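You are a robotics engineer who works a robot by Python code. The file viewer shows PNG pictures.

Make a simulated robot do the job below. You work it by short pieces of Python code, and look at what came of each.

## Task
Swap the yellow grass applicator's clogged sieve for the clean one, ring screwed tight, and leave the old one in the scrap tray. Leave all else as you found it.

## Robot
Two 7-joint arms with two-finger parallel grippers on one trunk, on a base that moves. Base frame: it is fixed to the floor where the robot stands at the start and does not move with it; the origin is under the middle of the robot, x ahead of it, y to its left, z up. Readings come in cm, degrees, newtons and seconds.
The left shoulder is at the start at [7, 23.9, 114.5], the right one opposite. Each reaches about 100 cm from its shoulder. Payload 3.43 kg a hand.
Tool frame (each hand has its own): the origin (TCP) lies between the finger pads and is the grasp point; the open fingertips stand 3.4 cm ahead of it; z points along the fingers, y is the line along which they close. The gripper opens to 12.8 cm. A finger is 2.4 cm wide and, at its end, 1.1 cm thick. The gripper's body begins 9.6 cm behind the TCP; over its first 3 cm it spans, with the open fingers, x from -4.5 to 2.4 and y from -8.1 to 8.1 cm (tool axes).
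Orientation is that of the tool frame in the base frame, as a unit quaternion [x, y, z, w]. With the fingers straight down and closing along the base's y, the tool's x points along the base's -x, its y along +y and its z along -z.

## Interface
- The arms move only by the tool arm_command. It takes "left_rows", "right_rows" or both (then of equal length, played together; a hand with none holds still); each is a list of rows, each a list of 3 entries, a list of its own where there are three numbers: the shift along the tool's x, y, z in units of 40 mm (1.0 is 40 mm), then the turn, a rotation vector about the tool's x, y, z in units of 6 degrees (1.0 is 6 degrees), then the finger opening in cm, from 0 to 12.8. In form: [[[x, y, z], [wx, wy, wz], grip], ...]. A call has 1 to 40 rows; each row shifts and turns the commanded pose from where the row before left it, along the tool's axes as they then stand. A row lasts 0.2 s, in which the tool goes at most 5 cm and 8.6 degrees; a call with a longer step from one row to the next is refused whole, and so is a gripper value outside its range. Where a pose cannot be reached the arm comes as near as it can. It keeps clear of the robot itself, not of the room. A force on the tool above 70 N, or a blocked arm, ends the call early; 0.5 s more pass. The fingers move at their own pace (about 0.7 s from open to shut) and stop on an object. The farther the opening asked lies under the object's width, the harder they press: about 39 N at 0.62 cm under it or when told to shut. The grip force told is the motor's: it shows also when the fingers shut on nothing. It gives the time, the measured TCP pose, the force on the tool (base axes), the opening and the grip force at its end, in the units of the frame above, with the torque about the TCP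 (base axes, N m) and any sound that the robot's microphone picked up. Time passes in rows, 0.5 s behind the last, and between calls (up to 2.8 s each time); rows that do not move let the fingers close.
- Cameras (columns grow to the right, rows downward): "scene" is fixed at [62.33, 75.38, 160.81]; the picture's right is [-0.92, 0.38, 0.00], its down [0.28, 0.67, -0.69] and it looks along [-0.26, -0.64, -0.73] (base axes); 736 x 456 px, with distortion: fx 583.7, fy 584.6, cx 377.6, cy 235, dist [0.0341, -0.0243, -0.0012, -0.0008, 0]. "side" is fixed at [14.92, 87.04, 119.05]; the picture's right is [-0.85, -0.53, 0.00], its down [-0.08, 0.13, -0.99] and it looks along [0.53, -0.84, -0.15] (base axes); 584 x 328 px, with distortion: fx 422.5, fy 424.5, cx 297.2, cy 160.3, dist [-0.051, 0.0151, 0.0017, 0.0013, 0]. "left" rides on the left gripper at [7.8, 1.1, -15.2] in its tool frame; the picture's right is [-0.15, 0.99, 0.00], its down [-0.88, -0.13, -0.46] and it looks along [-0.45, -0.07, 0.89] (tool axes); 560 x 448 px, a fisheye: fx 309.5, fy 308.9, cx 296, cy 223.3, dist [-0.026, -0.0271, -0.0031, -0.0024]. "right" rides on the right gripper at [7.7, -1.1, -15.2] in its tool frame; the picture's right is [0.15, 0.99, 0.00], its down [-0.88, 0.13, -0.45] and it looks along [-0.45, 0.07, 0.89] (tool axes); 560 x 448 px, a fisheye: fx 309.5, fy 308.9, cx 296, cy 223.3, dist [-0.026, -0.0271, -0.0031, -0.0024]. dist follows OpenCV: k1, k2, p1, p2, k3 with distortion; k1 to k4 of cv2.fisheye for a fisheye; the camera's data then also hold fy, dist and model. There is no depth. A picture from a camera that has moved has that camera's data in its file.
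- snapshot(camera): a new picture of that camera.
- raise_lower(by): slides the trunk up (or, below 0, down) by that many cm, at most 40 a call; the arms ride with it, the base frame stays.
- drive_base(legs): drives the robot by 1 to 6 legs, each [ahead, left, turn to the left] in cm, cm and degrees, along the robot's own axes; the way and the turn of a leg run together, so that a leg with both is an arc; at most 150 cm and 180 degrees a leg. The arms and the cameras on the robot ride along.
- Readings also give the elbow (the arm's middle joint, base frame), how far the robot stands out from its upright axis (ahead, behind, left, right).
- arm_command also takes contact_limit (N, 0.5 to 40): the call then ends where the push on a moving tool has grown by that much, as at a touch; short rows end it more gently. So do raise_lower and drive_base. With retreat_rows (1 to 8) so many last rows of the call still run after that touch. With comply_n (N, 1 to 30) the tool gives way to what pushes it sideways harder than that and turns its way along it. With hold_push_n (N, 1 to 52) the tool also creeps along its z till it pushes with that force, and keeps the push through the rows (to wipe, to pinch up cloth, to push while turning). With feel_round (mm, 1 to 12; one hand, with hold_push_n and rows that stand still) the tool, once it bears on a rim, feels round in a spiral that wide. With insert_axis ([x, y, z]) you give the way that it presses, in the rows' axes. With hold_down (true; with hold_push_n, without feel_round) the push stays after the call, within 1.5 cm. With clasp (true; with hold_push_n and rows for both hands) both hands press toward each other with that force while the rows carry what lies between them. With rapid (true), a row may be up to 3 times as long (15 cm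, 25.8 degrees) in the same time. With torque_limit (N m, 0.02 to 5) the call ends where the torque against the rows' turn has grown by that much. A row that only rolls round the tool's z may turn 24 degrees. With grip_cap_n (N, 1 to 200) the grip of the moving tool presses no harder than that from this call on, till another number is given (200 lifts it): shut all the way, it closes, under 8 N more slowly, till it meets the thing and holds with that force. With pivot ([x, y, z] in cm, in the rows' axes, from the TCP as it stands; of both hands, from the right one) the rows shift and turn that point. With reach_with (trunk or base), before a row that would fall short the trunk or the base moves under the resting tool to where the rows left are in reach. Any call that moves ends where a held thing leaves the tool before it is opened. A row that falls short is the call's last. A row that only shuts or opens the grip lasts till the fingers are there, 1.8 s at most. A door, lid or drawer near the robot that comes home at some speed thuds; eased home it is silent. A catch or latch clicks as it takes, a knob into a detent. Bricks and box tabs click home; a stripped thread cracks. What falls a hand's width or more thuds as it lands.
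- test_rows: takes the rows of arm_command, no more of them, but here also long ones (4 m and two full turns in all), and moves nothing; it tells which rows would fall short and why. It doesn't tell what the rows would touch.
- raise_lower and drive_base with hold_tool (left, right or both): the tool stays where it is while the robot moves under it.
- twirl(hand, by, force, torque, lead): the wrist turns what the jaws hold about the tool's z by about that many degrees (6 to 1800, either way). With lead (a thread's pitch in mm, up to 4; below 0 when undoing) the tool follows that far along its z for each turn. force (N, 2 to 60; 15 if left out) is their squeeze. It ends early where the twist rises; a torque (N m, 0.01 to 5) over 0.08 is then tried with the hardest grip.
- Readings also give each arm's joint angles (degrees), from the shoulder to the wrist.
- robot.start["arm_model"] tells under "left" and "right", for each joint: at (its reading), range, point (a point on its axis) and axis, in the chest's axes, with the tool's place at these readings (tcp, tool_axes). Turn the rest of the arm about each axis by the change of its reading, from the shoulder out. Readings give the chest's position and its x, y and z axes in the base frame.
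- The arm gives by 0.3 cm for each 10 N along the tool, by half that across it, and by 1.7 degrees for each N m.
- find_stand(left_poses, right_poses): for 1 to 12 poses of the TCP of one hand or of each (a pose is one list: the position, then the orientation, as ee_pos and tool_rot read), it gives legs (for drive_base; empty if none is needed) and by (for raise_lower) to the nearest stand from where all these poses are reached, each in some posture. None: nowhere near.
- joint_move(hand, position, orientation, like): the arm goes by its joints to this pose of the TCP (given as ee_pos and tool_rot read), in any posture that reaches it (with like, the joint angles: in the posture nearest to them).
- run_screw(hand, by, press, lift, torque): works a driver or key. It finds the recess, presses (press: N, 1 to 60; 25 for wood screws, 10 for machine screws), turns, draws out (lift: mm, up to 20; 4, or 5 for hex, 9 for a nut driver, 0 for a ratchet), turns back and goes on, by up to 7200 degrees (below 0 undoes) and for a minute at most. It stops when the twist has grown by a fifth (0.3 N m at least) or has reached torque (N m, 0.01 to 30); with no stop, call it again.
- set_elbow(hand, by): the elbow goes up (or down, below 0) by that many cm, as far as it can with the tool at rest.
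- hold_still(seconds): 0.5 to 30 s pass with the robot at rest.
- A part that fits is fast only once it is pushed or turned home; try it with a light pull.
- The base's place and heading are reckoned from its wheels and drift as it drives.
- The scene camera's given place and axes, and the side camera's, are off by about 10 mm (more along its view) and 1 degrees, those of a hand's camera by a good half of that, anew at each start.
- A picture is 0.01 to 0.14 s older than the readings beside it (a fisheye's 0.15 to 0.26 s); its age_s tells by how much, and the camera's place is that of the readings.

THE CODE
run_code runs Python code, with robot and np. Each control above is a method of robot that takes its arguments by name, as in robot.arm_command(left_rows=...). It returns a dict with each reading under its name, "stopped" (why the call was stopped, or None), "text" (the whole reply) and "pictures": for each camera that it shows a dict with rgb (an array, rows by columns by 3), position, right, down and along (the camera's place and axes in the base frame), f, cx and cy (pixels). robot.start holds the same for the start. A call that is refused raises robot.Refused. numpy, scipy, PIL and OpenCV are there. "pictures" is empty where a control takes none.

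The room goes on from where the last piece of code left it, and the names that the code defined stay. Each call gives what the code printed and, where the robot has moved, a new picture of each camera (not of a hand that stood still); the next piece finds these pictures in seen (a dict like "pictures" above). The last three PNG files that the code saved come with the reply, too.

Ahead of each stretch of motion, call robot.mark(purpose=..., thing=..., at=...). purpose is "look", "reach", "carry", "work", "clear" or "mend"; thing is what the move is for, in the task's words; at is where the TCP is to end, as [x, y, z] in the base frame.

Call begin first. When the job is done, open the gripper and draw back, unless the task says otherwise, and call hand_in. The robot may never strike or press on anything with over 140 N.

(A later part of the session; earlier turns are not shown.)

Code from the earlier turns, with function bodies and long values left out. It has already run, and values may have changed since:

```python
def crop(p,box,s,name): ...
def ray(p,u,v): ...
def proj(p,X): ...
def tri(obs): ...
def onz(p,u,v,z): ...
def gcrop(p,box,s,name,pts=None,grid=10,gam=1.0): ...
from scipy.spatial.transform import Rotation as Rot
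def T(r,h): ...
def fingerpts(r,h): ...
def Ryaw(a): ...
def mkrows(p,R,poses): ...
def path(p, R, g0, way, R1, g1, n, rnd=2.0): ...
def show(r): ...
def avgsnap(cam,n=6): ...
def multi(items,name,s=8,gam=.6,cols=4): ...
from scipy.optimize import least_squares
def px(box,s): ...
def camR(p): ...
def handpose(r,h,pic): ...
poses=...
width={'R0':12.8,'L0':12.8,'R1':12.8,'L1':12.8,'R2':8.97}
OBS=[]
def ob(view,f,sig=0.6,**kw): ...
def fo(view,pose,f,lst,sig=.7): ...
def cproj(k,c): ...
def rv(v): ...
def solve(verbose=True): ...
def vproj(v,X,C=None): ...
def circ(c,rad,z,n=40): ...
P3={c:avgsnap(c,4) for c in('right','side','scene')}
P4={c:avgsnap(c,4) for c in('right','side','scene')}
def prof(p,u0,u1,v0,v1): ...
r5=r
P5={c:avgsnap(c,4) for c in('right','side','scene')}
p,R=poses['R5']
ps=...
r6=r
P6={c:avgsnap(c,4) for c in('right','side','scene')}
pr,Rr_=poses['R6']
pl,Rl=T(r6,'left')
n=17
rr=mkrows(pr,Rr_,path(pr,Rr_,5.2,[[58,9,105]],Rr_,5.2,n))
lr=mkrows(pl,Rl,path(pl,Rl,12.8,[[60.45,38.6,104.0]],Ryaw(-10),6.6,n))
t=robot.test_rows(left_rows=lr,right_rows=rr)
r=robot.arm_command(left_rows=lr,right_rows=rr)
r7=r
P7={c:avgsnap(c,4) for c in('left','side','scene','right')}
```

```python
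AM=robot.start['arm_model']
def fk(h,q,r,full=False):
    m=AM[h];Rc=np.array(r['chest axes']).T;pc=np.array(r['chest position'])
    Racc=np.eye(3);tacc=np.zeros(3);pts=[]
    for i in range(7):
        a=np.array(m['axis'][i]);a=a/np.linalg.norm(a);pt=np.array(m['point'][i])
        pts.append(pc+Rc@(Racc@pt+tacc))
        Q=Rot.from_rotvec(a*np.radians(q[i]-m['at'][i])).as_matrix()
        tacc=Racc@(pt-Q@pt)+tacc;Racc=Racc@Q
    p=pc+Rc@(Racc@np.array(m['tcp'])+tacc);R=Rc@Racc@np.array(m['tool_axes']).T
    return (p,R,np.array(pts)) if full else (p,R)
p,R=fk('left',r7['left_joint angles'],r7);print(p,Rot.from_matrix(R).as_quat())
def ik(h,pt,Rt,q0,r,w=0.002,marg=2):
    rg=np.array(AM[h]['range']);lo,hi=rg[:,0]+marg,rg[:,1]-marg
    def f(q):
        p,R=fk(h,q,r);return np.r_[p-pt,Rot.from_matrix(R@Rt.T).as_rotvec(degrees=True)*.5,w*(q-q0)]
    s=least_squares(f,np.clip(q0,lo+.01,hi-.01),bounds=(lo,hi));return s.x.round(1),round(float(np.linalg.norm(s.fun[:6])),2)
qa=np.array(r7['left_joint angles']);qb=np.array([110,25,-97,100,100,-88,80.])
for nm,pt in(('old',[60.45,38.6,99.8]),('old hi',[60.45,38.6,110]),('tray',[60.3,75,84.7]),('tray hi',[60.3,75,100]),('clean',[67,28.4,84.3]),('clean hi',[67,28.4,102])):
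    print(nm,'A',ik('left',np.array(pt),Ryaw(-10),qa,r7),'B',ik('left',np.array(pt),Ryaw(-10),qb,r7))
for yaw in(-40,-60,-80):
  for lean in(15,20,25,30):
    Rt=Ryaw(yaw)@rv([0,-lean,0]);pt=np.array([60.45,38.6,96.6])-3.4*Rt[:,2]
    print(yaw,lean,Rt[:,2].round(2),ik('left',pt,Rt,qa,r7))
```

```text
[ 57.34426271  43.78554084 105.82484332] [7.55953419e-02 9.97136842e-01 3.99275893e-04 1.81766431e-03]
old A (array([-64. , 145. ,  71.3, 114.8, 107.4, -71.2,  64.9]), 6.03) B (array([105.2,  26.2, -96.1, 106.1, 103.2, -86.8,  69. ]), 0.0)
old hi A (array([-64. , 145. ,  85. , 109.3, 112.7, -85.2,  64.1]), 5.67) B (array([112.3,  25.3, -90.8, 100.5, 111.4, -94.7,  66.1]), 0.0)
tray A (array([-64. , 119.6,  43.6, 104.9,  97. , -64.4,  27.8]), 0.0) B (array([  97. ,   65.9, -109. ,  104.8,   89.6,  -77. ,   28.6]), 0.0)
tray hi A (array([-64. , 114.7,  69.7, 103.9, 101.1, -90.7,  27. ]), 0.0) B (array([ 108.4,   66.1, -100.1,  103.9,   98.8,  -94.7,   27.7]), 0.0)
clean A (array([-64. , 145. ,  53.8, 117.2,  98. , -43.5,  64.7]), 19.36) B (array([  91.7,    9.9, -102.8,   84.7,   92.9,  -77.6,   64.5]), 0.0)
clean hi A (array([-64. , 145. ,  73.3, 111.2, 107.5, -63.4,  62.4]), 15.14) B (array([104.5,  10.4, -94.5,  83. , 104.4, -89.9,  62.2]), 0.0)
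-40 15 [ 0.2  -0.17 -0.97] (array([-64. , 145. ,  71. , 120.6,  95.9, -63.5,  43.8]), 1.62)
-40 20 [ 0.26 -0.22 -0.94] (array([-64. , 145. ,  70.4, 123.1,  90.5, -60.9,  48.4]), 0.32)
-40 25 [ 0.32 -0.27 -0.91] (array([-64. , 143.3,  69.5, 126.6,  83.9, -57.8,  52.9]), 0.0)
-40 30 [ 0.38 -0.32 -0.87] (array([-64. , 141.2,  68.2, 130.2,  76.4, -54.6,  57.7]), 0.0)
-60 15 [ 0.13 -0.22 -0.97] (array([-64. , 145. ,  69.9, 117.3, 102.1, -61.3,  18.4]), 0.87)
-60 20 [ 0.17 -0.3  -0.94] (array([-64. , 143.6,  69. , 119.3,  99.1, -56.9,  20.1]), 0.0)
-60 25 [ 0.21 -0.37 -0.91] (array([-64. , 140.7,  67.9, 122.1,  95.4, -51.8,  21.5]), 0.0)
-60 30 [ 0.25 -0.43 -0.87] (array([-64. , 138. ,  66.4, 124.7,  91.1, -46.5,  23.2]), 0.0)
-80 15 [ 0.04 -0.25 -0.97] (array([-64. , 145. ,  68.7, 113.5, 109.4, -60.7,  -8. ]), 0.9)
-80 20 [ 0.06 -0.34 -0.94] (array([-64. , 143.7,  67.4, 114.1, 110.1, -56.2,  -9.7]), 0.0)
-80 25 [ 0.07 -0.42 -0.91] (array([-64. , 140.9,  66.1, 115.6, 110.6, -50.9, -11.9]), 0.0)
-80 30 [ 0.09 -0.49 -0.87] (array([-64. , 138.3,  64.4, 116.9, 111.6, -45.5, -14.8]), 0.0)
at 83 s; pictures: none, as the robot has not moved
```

```python
def sim(q0,q1,r,verbose=True):
    a=fk('left',q0,r)[0];b=fk('left',q1,r)[0];dm=0;zm=1e9;out=[]
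    for t in np.linspace(0,1,11):
        p,R,pts=fk('left',q0+(q1-q0)*t,r,True);s=np.clip((p-a)@(b-a)/((b-a)@(b-a)),0,1)
        d=np.linalg.norm(p-a-s*(b-a));dm=max(dm,d);zm=min(zm,p[2])
        if verbose: print('  ',p.round(0),'tilt',round(np.degrees(np.arccos(-R[2,2]))),'elbow',pts[3].round(0),round(d,1))
    return round(dm,1),round(zm,1)
for st in([57.5,43.9,105.7],[58,76,104],[50,80,106],[43,82,110],[40,72,110],[38,66,110],[45,66,110]):
    q0,e=ik('left',np.array(st,float),Ryaw(-10),np.array([-30,120,50,110,110,-90,30.]),r7)
    q1,e1=ik('left',np.array([60.5,38.6,107]),Ryaw(-10),qb,r7)
    print(st,q0,e,q1,sim(q0,q1,r7,False))
q0,e=ik('left',np.array([40,72,110.]),Ryaw(-10),np.array([-30,120,50,110,110,-90,30.]),r7);sim(q0,q1,r7)
```

```text
[57.5, 43.9, 105.7] [-64.  145.   79.9 113.  111.3 -85.4  65.7] 0.95 [110.3  25.7 -92.3 102.5 109.2 -92.3  67. ] (np.float64(39.6), np.float64(98.3))
[58, 76, 104] [-41.1 117.1  45.2 105.6 109.7 -85.3  23.7] 0.0 [110.3  25.7 -92.3 102.5 109.2 -92.3  67. ] (np.float64(12.9), np.float64(92.9))
[50, 80, 106] [-30.  104.   44.8 114.2 107.  -97.4  24.1] 0.0 [110.3  25.7 -92.3 102.5 109.2 -92.3  67. ] (np.float64(11.4), np.float64(95.0))
[43, 82, 110] [ -21.3   94.8   51.   119.1  109.6 -113.    26.2] 0.0 [110.3  25.7 -92.3 102.5 109.2 -92.3  67. ] (np.float64(11.0), np.float64(98.7))
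[40, 72, 110] [ -20.4  102.2   50.6  132.6  119.2 -102.8   43.5] 0.0 [110.3  25.7 -92.3 102.5 109.2 -92.3  67. ] (np.float64(9.1), np.float64(101.1))
[38, 66, 110] [-19.4 110.1  49.9 139.2 124.3 -93.2  52.3] 0.0 [110.3  25.7 -92.3 102.5 109.2 -92.3  67. ] (np.float64(9.2), np.float64(102.8))
[45, 66, 110] [-26.6 116.3  48.9 129.5 120.2 -89.1  46. ] 0.0 [110.3  25.7 -92.3 102.5 109.2 -92.3  67. ] (np.float64(10.8), np.float64(100.6))
code20:7: RuntimeWarning: invalid value encountered in arccos
  if verbose: print('  ',p.round(0),'tilt',round(np.degrees(np.arccos(-R[2,2]))),'elbow',pts[3].round(0),round(d,1))
Traceback (most recent call last):
  File "code20", line 13, in <module>
    q0,e=ik('left',np.array([40,72,110.]),Ryaw(-10),np.array([-30,120,50,110,110,-90,30.]),r7);sim(q0,q1,r7)
                                                                                               ~~~^^^^^^^^^^
  File "code20", line 7, in sim
    if verbose: print('  ',p.round(0),'tilt',round(np.degrees(np.arccos(-R[2,2]))),'elbow',pts[3].round(0),round(d,1))
                                             ~~~~~^^^^^^^^^^^^^^^^^^^^^^^^^^^^^^^^
ValueError: cannot convert float NaN to integer
at 83 s; pictures: none, as the robot has not moved
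```

```python
q1,e1=ik('left',np.array([60.5,38.6,108]),Ryaw(-10),qb,r7)
res=[]
for x in(40,45,50,55):
  for y in(54,58,62,66):
    for z in(110,114,118):
        q0,e=ik('left',np.array([x,y,z],float),Ryaw(-10),np.array([-45,130,65,120,115,-90,55.]),r7)
        d,zm=sim(q0,q1,r7,False)
        L_=np.linalg.norm(np.array([x,y,z])-[57.5,43.9,105.7])+np.linalg.norm(np.array([x,y,z])-[60.5,38.6,108])
        if e<.1 and d<18 and zm>103.5: res.append((round(L_,1),x,y,z,d,zm,q0))
for a in sorted(res,key=lambda a:a[0])[:10]: print(a)
print(q1)
```

```text
(np.float64(46.4), 40, 54, 110, np.float64(17.6), np.float64(103.9), array([-38.7, 128.6,  69.6, 139.5, 126.2, -81.8,  69.8]))
(np.float64(52.8), 40, 58, 114, np.float64(15.1), np.float64(104.9), array([-34.3, 122.6,  70.5, 135.1, 130.2, -90.7,  63. ]))
(np.float64(55.0), 45, 62, 118, np.float64(16.4), np.float64(104.0), array([-34.8, 121.3,  70.2, 122.9, 128.3, -99.1,  52.5]))
(np.float64(55.6), 40, 58, 118, np.float64(17.0), np.float64(106.1), array([-31.4, 123.9,  72.2, 130.4, 134.3, -94.7,  61.2]))
(np.float64(58.2), 40, 62, 114, np.float64(13.0), np.float64(104.3), array([-33.6, 116.5,  69.9, 134.2, 128.6, -96. ,  58.5]))
(np.float64(60.7), 40, 62, 118, np.float64(15.0), np.float64(105.6), array([-30.8, 118.3,  71.6, 129.5, 132.7, -99.7,  57.2]))
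(np.float64(64.1), 40, 66, 114, np.float64(11.8), np.float64(103.7), array([ -33.2,  110.7,   69.8,  132.5,  126.8, -101.5,   53.7]))
(np.float64(66.4), 40, 66, 118, np.float64(13.6), np.float64(105.0), array([ -30.4,  112.9,   71.5,  127.9,  130.7, -105. ,   52.8]))
[111.   25.6 -91.8 101.8 110.  -93.1  66.7]
at 83 s; pictures: none, as the robot has not moved
```

```python
pl,Rl=poses['L7']
lr=mkrows(pl,Rl,path(pl,Rl,7.3,[[40,60,114]],Ryaw(-10),6.6,8))
t=robot.test_rows(left_rows=lr);print(t['text'])
if 'every row' in t['text']:
    robot.mark(purpose="mend",thing="left arm's posture, to reach the clogged sieve",at=[40,60,114])
    r=robot.arm_command(left_rows=lr);print(r['left_ee_pos'],r['left_joint angles'],r['stopped'])
    print(sim(np.array(r['left_joint angles']),q1,r,False))
    robot.mark(purpose="reach",thing="the clogged sieve",at=[60.45,38.6,108])
    try:
        r=robot.joint_move(hand='left',position=[60.45,38.6,108],orientation=list(map(float,Rot.from_matrix(Ryaw(-10)).as_quat())),like=list(map(float,q1)))
        print(r['text'])
    except robot.Refused as e: print('refused',e)
```

```text
every row is in reach
[40.18, 60.15, 113.94] [-40.8, 118.9, 78.7, 134.9, 128.9, -96.5, 64.0] None
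(np.float64(14.4), np.float64(104.4))
t: 93.5
left_ee_pos: [60.57, 38.52, 107.96]
left_tool_rot: [0.087, 0.996, 0.002, -0.001]
left_contact_force: [0.5, -0.8, 0.1]
left_moment: [0.03, -0.02, 0.01]
left_width: 6.6
left_grasp_force: 0.0
left_joint angles: [110.0, 25.4, -89.8, 102.0, 109.5, -94.7, 67.6]
left_elbow: [49.58, 70.83, 128.2]
right_ee_pos: [58.36, 12.35, 104.65]
right_tool_rot: [-0.427, 0.904, 0.0, -0.004]
right_contact_force: [0.8, -0.2, 0.4]
right_moment: [0.05, 0.0, 0.02]
right_width: 5.76
right_grasp_force: 38.4
right_joint angles: [98.2, 40.3, -77.5, 112.6, -77.0, 104.0, -156.2]
right_elbow: [46.14, -17.73, 119.93]
trunk travel left (down, up): [-62.4, 31.6]
robot x, y, heading: [4.79, 31.36, -0.1]
stands out: [60.2, 29.9, 45.6, 56.8]
chest position: [5.46, 31.18, 114.12]
chest axes: [[1.0, -0.0025, -0.0044], [0.0025, 1.0, 0.0005], [0.0044, -0.0005, 1.0]]
at 94 s; pictures: scene, left, side
```

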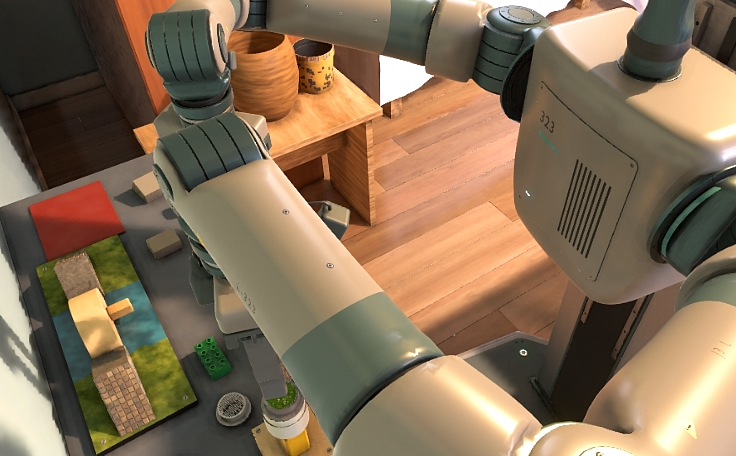

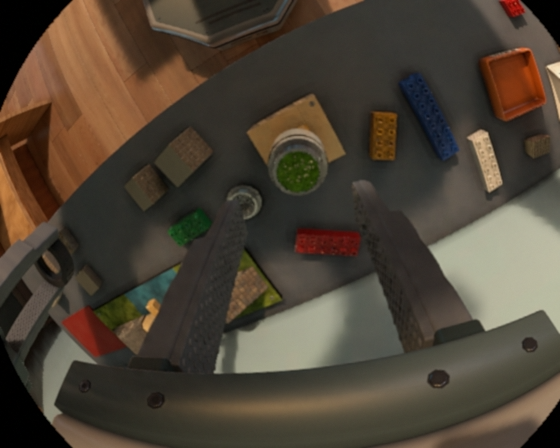

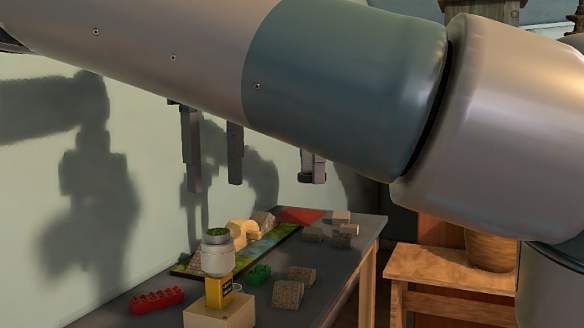

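```python
r8=r
P8={c:avgsnap(c,4) for c in('left','side','scene')}
poses['L8']=handpose(r8,'left',P8['left']);width['L8']=r8['left_width']
print(poses['L8'][0].round(2),Rot.from_matrix(poses['L8'][1]@Ryaw(-10).T).as_rotvec(degrees=True).round(2))
gcrop(P8['left'],(200,80,400,250),7,'a.png',gam=.7)
gcrop(P8['side'],(170,150,270,290),8,'b.png',gam=.7)
gcrop(P8['left'],(440,30,560,200),6,'c.png',gam=.7)
```

```text
[ 60.56  38.53 107.94] [0.17 0.11 0.01]
at 94 s; pictures: a.png, b.png, c.png
```

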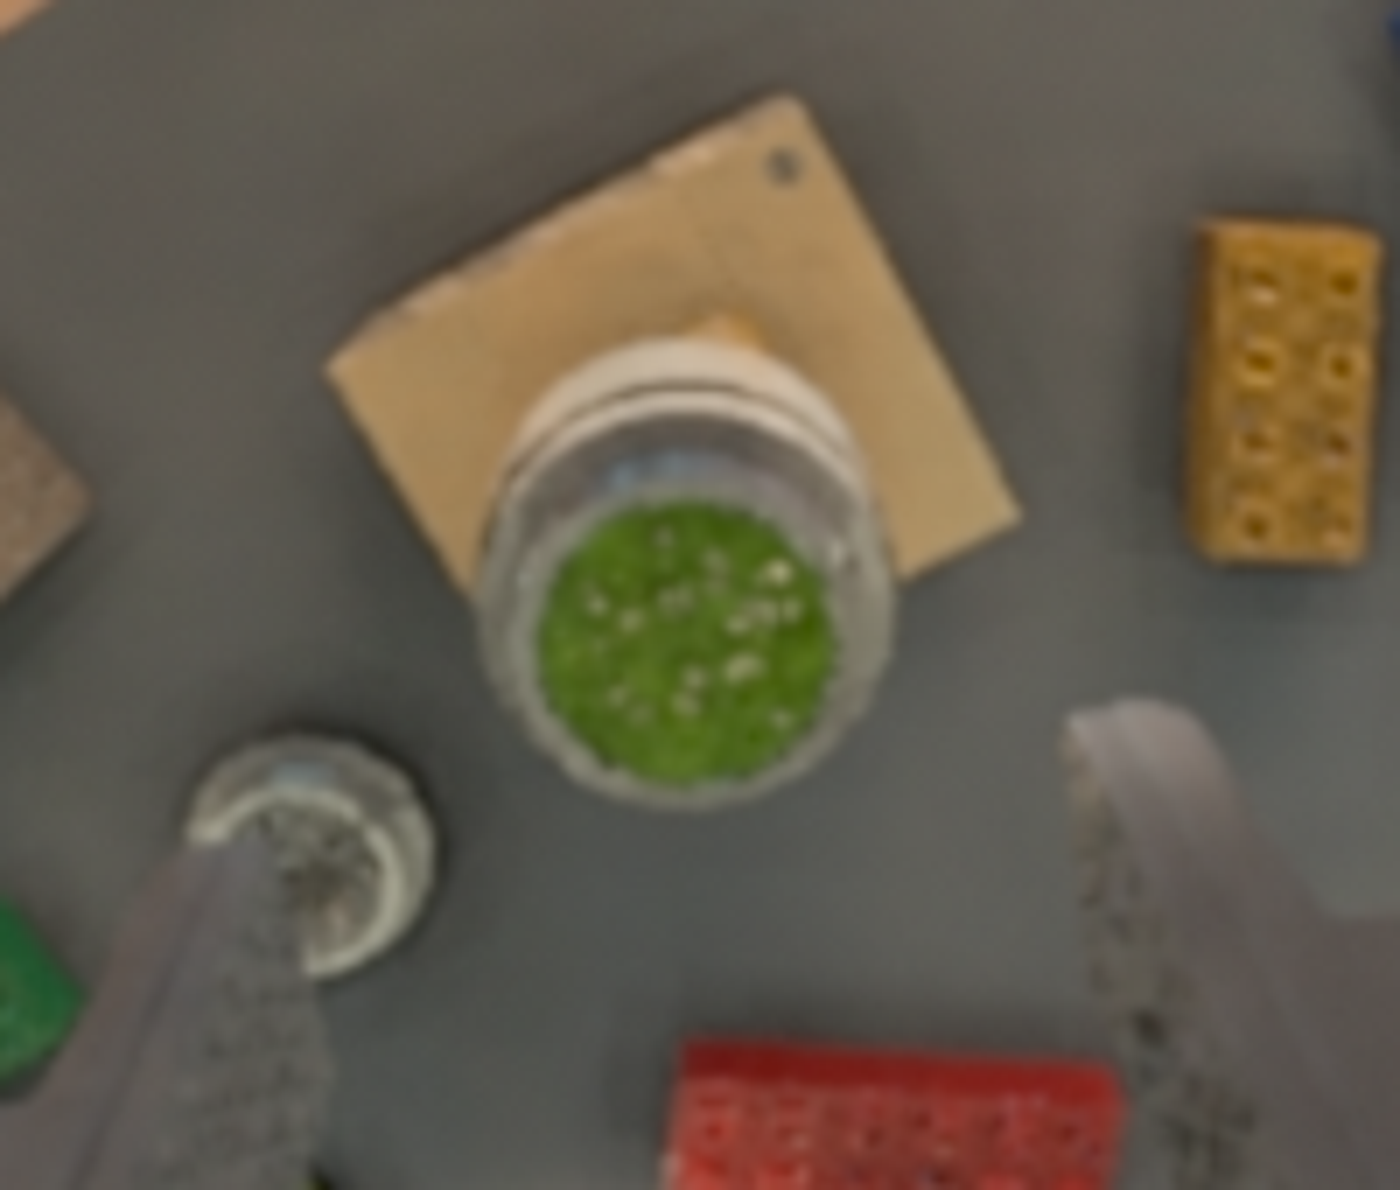

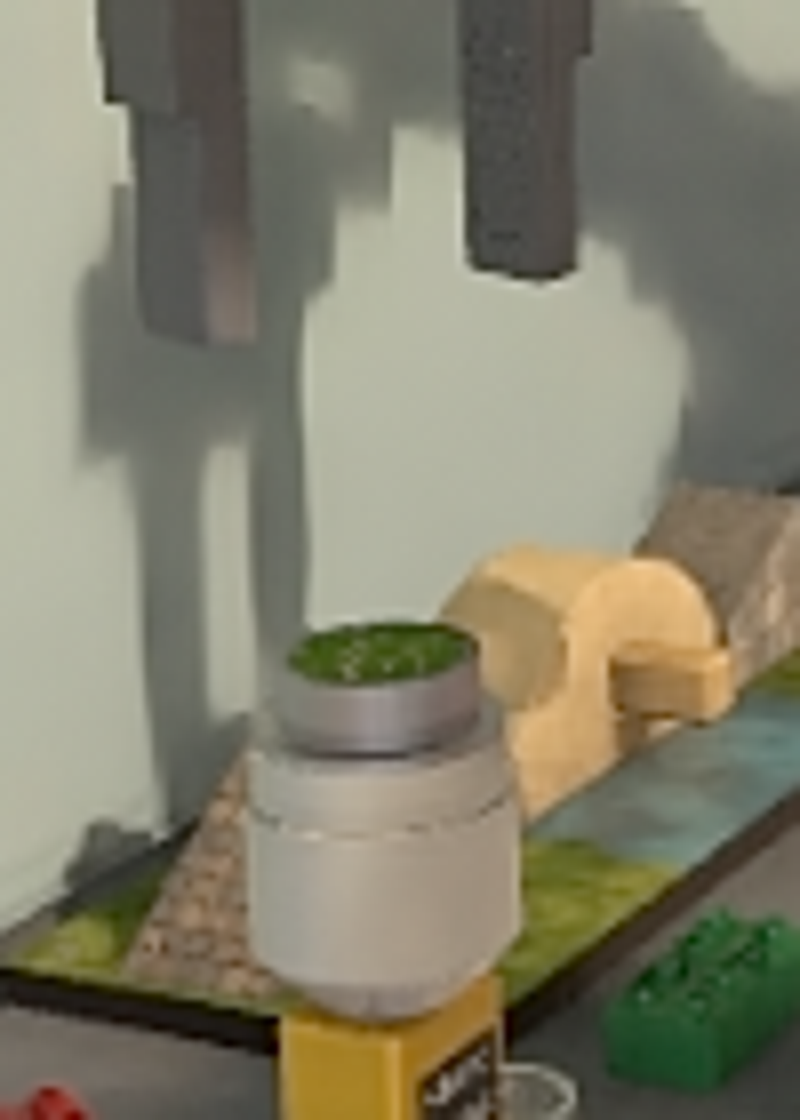

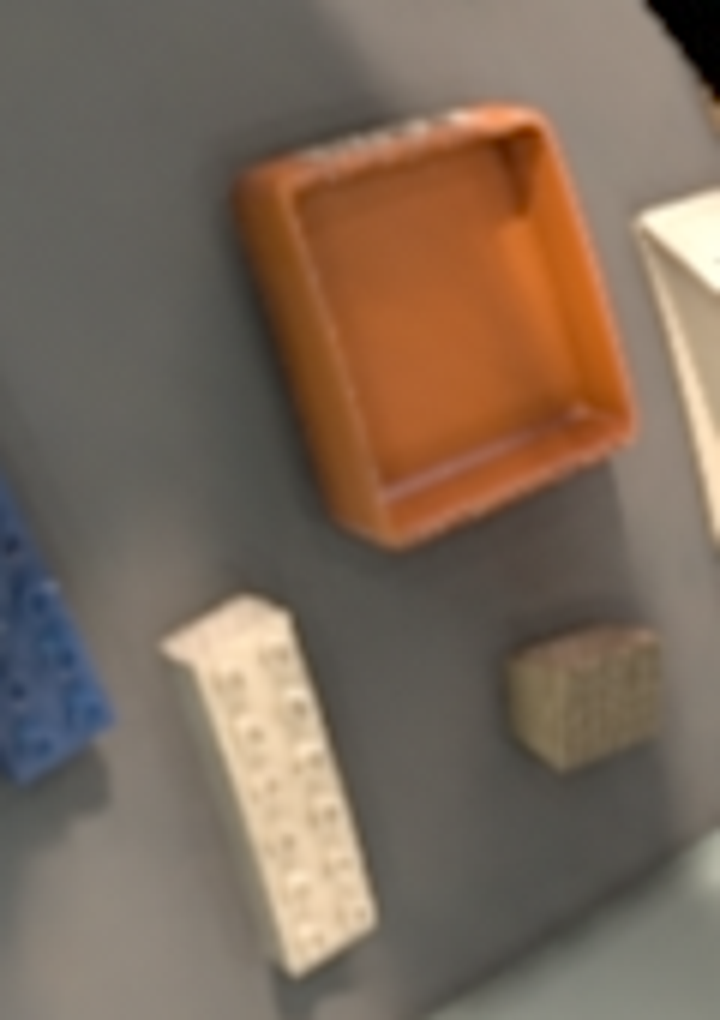

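```python
ob('L8',px((200,80),7),A=(783,166),old2=(686,642),Ffr=(326,372),Fbl=(1021,518),st3=(92,495))
ob('L8',px((200,80),7),sig=1.,clean=(294,882))
ob('L8',px((440,30),6),sig=1.,t1=(280,185),t2=(545,113),t3=(638,436),t4=(395,549),bk=(636,217),w1=(295,977),w2=(377,922))
ob('L7',px((180,90),6),A=(573,323),Ffr=(185,497),Fbl=(789,629))
ob('D',px((170,150),8),old2=(380,655))
ob('R5',px((223,130),6),A=(722,208),B=(111,124),Fbr=(51,123))
ob('R6',px((223-130,130),6),A=(1459,158),B=(915,84),Fbr=(862,82),Ffl=(1513,163))
fo('L7','L7',px((180,90),6),[((1,1,0),(1068,549)),((1,-1,0),(322,667)),((-1,-1,0),(376,865))],sig=.9)
fo('L8','L8',px((200,80),7),[((1,1,0),(1062,715)),((-1,-1,0),(333,1065))],sig=.9)
fo('D','L7',px((170,180),9),[((-1,1,1),(20,347)),((1,1,1),(104,376)),((1,1,0),(161,368)),((-1,-1,0),(461,240)),((1,-1,0),(548,263)),((1,-1,1),(594,253))])
fo('D','L8',px((170,150),8),[((-1,1,1),(142,332)),((1,1,1),(210,347)),((1,1,0),(257,342)),((-1,-1,0),(467,267)),((1,-1,0),(539,282)),((1,-1,1),(578,275))])
mm,XX,HH,CC,PE=solve(True)
print({k:v.round(2) for k,v in PE.items()})
p,R=HH['L8'];print(p.round(2),Rot.from_matrix(R@Ryaw(-10).T).as_rotvec(degrees=True).round(2))
way=[[60.45,38.6,99.8],[60.45,38.6,103],[60.3,75,100],[60.3,75,84.7],[60.3,75,106],[67,28.4,106],[67,28.4,84.3],[67,28.4,103],[60.5,38.6,103],[60.5,38.6,99.8]]
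print(robot.test_rows(left_rows=mkrows(p,R,[(np.array(w),Ryaw(-10),6) for w in way]))['text'])
```

```text
cost 147.70537741232062 243
S [-0.03  0.42  1.1   0.36 -0.5   1.15] [0.23 0.25 0.3  0.2  0.19 0.17]
D [ 0.24  0.3   1.05 -0.14 -0.04  0.39] [0.2  0.15 0.21 0.13 0.16 0.16]
R [ 0.22  0.2   0.25  0.51  0.68 -0.12] [0.06 0.06 0.1  0.16 0.14 0.12]
L [-0.08 -0.53  1.6   0.09 -0.01  0.55] [0.07 0.06 0.1  0.17 0.18 0.13]
odo [ 0.11 -0.43  0.02] finger [ 0.09 -0.05 -0.1 ]
A [56.61 41.73 85.38] [0.05 0.05 0.11]
B [64.46 35.38 85.29] [0.07 0.06 0.19]
C [73.16 23.58 80.75] [0.14 0.15 0.27]
C2 [85.03 25.62 80.61] [0.18 0.17 0.31]
Fbl [63.66 43.71 85.43] [0.07 0.06 0.13]
Fbr [65.29 34.82 85.23] [0.08 0.07 0.19]
Ffl [55.81 42.31 85.45] [0.06 0.06 0.11]
Ffr [57.37 33.41 85.36] [0.07 0.07 0.14]
G [71.64 24.72 80.58] [0.13 0.15 0.28]
H [85.9  27.27 80.93] [0.17 0.15 0.22]
bk [57.82 85.99 80.7 ] [0.16 0.22 0.28]
clean [67.07 28.29 81.97] [0.09 0.12 0.24]
g1 [69.47 15.87 81.49] [0.16 0.29 0.43]
g2 [67.84 15.78 81.75] [0.15 0.31 0.45]
g3 [68.35 20.82 81.93] [0.14 0.22 0.38]
g4 [66.68 20.59 82.13] [0.14 0.25 0.41]
old [60.54 38.58 97.41] [0.05 0.05 0.09]
old2 [60.4  38.62 97.49] [0.08 0.07 0.12]
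st1 [56.52 18.74 82.13] [0.1  0.18 0.33]
st2 [61.26 20.44 81.9 ] [0.11 0.16 0.31]
st3 [54.15 25.48 80.47] [0.13 0.26 0.54]
su1 [57.76 12.08 82.25] [0.11 0.23 0.36]
su2 [62.61 13.59 82.54] [0.14 0.41 0.57]
t1 [56.23 68.31 82.96] [0.13 0.17 0.24]
t2 [54.49 80.22 82.37] [0.15 0.19 0.26]
t3 [64.18 81.35 82.68] [0.17 0.21 0.27]
t4 [65.77 69.71 83.06] [0.15 0.19 0.25]
w1 [77.15 65.55 81.88] [0.21 0.19 0.28]
w2 [76.06 68.18 82.48] [0.21 0.19 0.27]
res L0 Fbl [ 0.6 -1.1]
res L8 st3 [-21.5 -23.6]
res S ('R1', -1, -1, 0) [ 1.2 -0.7]
{'R0': array([-0.01,  0.  , -0.01, -0.02,  0.03,  0.03]), 'L0': array([ 0.02, -0.01,  0.02, -0.01, -0.07,  0.02]), 'R1': array([-0.03,  0.04,  0.04,  0.02,  0.1 ,  0.  ]), 'L1': array([-0.  , -0.  ,  0.01,  0.03, -0.  ,  0.02]), 'R2': array([ 0.07,  0.02, -0.05, -0.02, -0.13,  0.03]), 'R3': array([ 0.04, -0.13,  0.02, -0.  , -0.03,  0.03]), 'R5': array([-0.05,  0.02,  0.01,  0.01,  0.04, -0.01]), 'R6': array([ 0.02,  0.02,  0.01,  0.02, -0.02, -0.02]), 'L7': array([ 0.01,  0.  , -0.05,  0.01, -0.02, -0.02]), 'L8': array([-0.06, -0.01,  0.02, -0.  ,  0.1 , -0.03])}
[ 60.51  38.52 107.97] [ 0.17  0.21 -0.02]
every row is in reach
at 94 s; pictures: scene, side
```

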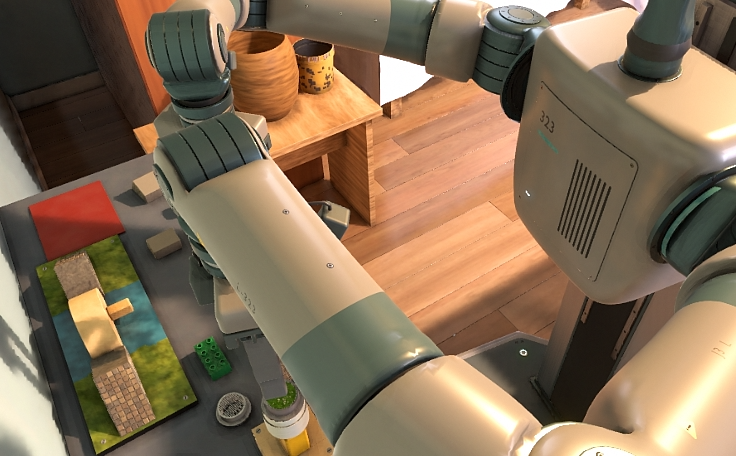

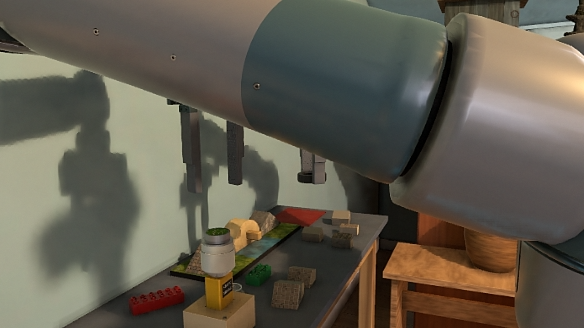

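```python
OBS[:]=[o for o in OBS if not(o[0]=='L8' and o[1]=='st3')]
mm,XX,HH,CC,PE=solve(False);print(XX['old2'].round(2),XX['clean'].round(2))
p,R=HH['L8'];RL=Ryaw(-10)
tgt=np.array([XX['old2'][0],XX['old2'][1],99.82])
ps=path(p,R,6.6,[tgt],RL,5.4,7)
robot.mark(purpose="reach",thing="the clogged sieve",at=list(map(float,tgt)))
r=robot.arm_command(left_rows=mkrows(p,R,ps+[(tgt,RL,5.4),(tgt,RL,3.3)]),grip_cap_n=15);print(r['text']);r9=r
P9={c:avgsnap(c,4) for c in('left','side','scene')}
poses['L9']=handpose(r9,'left',P9['left']);width['L9']=r9['left_width']
print(poses['L9'][0].round(2),Rot.from_matrix(poses['L9'][1]@RL.T).as_rotvec(degrees=True).round(2))
gcrop(P9['left'],(220,110,380,270),7,'a.png',gam=.7)
gcrop(P9['side'],(180,200,260,290),10,'b.png',gam=.7)
```

```text
[60.42 38.62 97.49] [67.06 28.31 82.02]
t: 96.5
left_ee_pos: [60.24, 38.74, 99.95]
left_tool_rot: [0.087, 0.996, 0.0, 0.003]
left_contact_force: [-0.1, -0.5, 1.7]
left_mean force: [0.07, -0.16, 0.18]
left_moment: [-0.01, 0.01, 0.03]
left_width: 3.94
left_grasp_force: 13.8
left_joint angles: [103.4, 26.6, -92.8, 107.1, 101.8, -89.4, 70.4]
left_elbow: [50.96, 71.64, 123.18]
right_ee_pos: [58.35, 12.35, 104.66]
right_tool_rot: [-0.427, 0.904, 0.0, -0.004]
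right_contact_force: [-0.1, 0.4, -0.5]
right_mean force: [0.01, -0.23, -0.22]
right_moment: [0.0, 0.03, 0.03]
right_width: 5.76
right_grasp_force: 38.7
right_joint angles: [98.2, 40.3, -77.5, 112.6, -77.0, 104.0, -156.2]
right_elbow: [46.14, -17.73, 119.93]
left joints allow a turn about the tool's z of: [240.0, -130.0]
trunk travel left (down, up): [-62.4, 31.6]
robot x, y, heading: [4.79, 31.36, -0.1]
stands out: [60.0, 29.9, 46.7, 56.8]
chest position: [5.45, 31.19, 114.13]
chest axes: [[1.0, -0.0025, -0.0042], [0.0025, 1.0, 0.0005], [0.0042, -0.0005, 1.0]]
[60.27 38.71 99.9 ] [-0.03 -0.36  0.06]
at 96 s; pictures: scene, left, side, a.png, b.png
```

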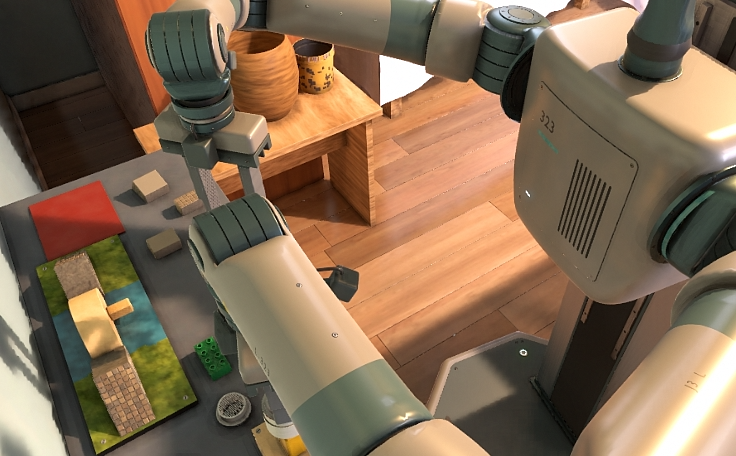

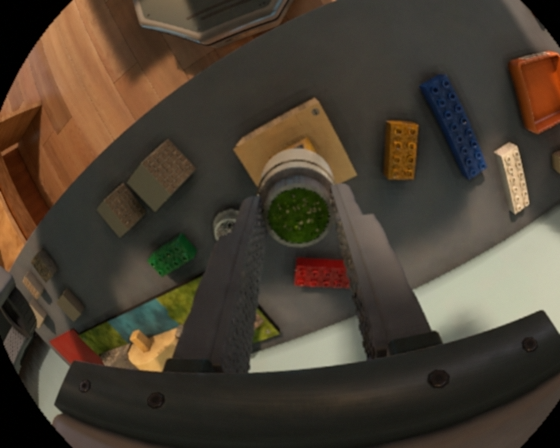

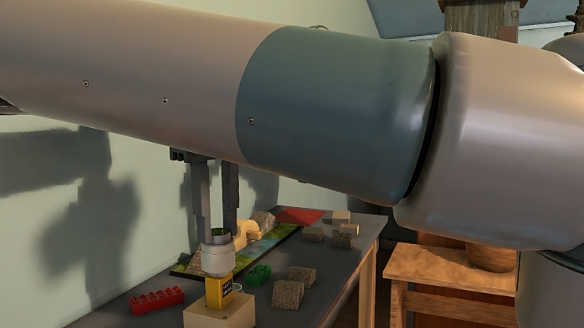

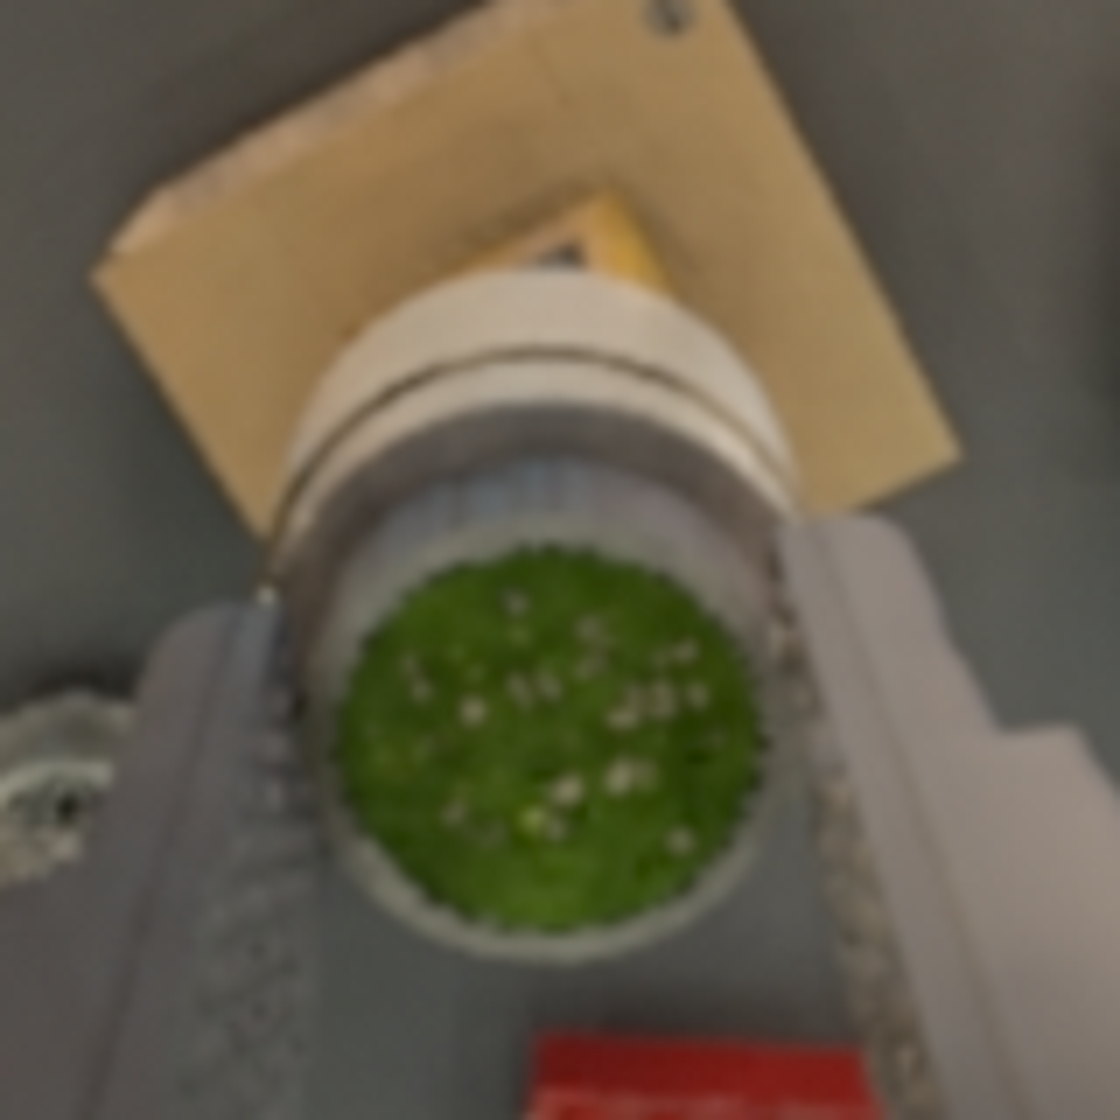

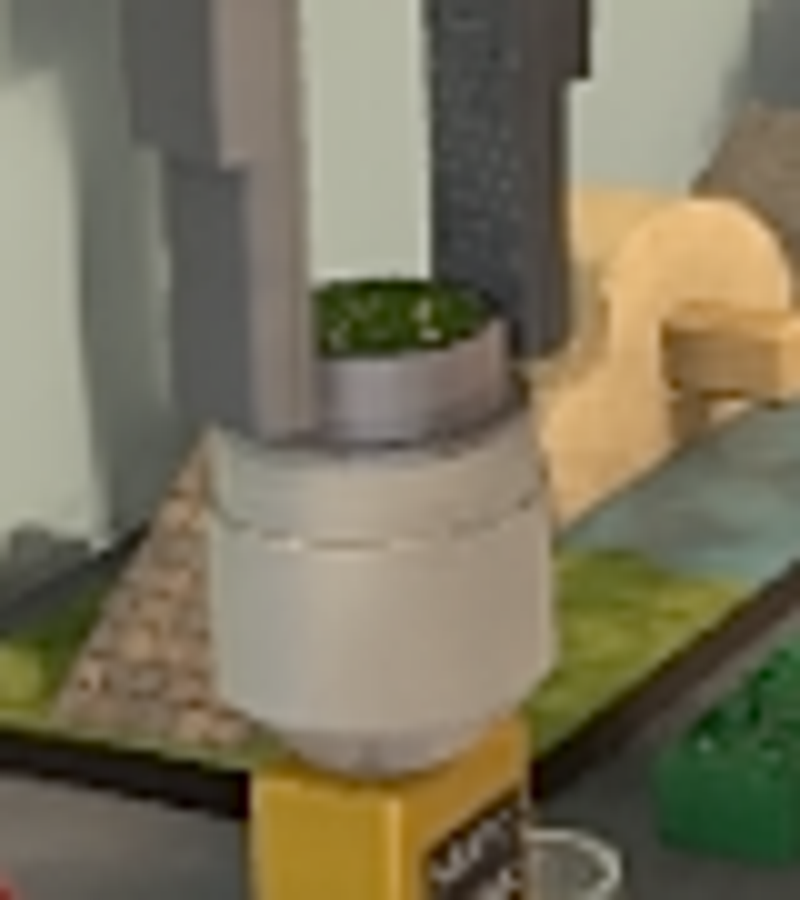

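```python
p,R=poses['L9']
tgt=p+[0,0,3.3]
robot.mark(purpose="carry",thing="the clogged sieve (off the cup)",at=list(map(float,tgt)))
r=robot.arm_command(left_rows=mkrows(p,R,path(p,R,3.3,[tgt],R,3.3,5)));r10=r
print({k:r[k] for k in r if k.startswith('left') or k=='stopped'})
P10={c:avgsnap(c,4) for c in('left','side','scene')}
poses['L10']=handpose(r10,'left',P10['left']);width['L10']=r10['left_width']
gcrop(P10['left'],(220,110,380,270),7,'a.png',gam=.7)
gcrop(P10['side'],(180,200,260,290),10,'b.png',gam=.7)
```

```text
{'stopped': None, 'left_ee_pos': [60.53, 38.6, 103.17], 'left_tool_rot': [0.088, 0.996, 0.0, 0.003], 'left_contact_force': [0.0, -0.1, -0.6], 'left_moment': [0.0, 0.01, 0.05], 'left_width': 3.94, 'left_grasp_force': 13.8, 'left_joint angles': [106.0, 26.3, -91.6, 105.6, 104.7, -91.3, 69.5], 'left_elbow': [50.34, 71.24, 125.38], "left joints allow a turn about the tool's z of": [240.0, -130.0]}
at 98 s; pictures: scene, left, side, a.png, b.png
```

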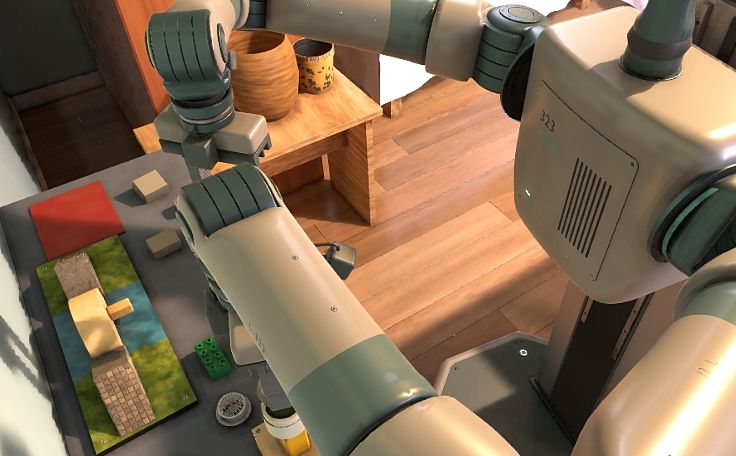

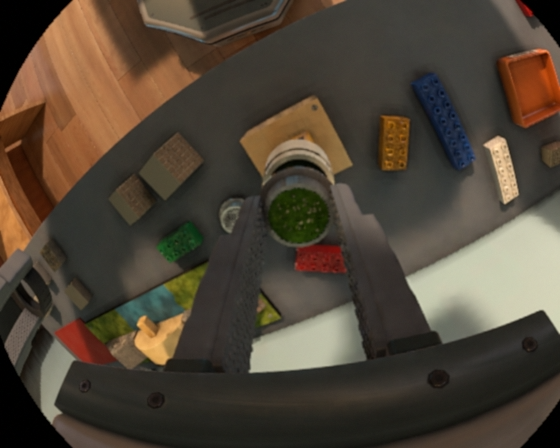

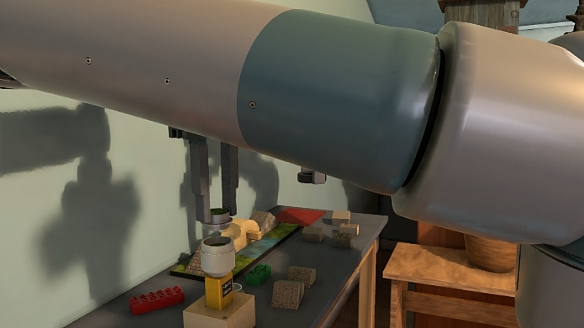

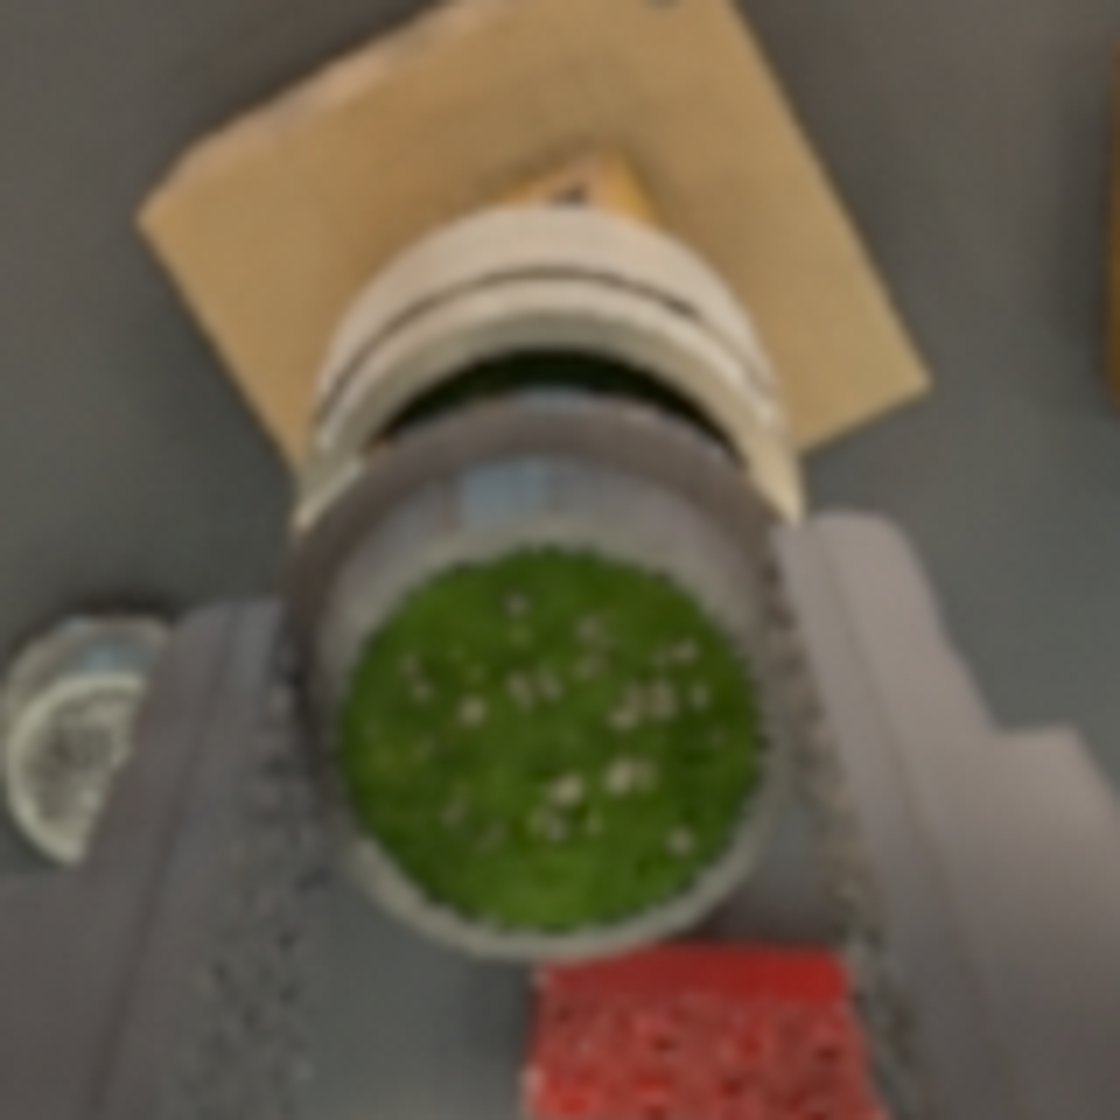

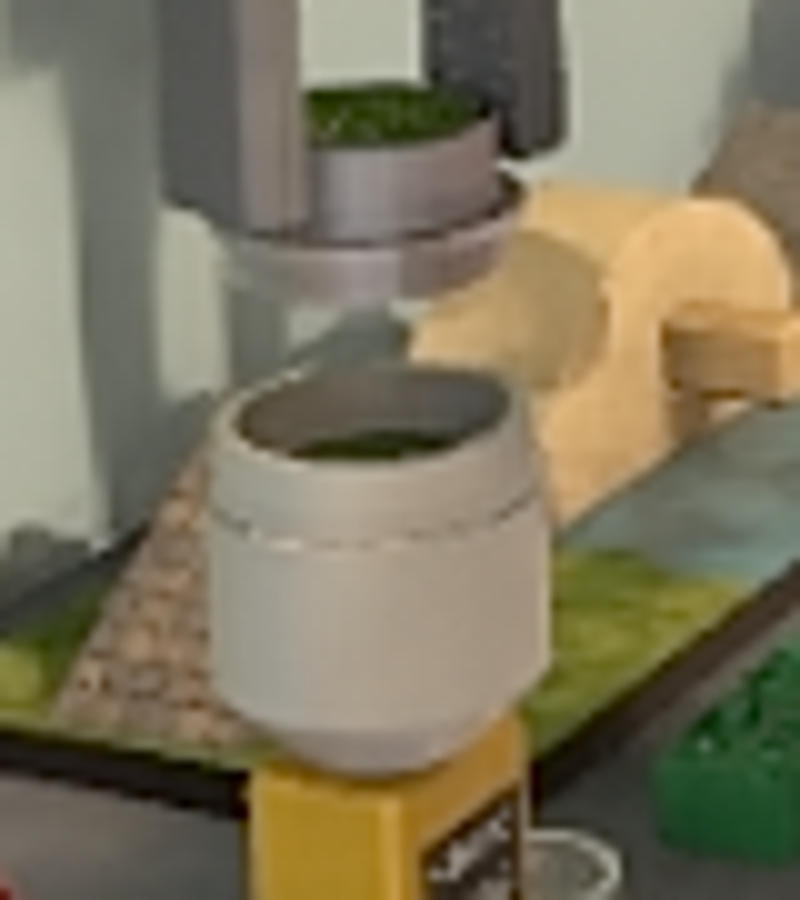

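```python
p,R=poses['L10']
tgt=np.array([60.1,74.5,86.3])
ps=path(p,R,3.3,[[60.3,50,103.5],[60.1,74.5,97],tgt],RL,3.3,16,rnd=7)
lr=mkrows(p,R,ps)
t=robot.test_rows(left_rows=lr);print(t['text'])
robot.mark(purpose="carry",thing="the clogged sieve, to the scrap tray",at=[60.1,74.5,84.9])
if 'every row' in t['text']:
    r=robot.arm_command(left_rows=lr);r11=r
    print({k:r[k] for k in r if k.startswith('left') or k=='stopped'})
    P11={'left':avgsnap('left',3)}
    gcrop(P11['left'],(170,60,450,300),5,'a.png',gam=.8)
```

```text
every row is in reach
{'stopped': None, 'left_ee_pos': [59.98, 74.56, 86.45], 'left_tool_rot': [0.088, 0.996, -0.001, -0.003], 'left_contact_force': [1.2, 0.9, -0.3], 'left_moment': [0.01, -0.02, -0.01], 'left_width': 3.94, 'left_grasp_force': 14.3, 'left_joint angles': [91.8, 67.0, -98.9, 106.5, 88.7, -82.8, 29.7], 'left_elbow': [31.87, 93.42, 114.69], "left joints allow a turn about the tool's z of": [200.0, -140.0]}
at 102 s; pictures: scene, left, side, a.png
```

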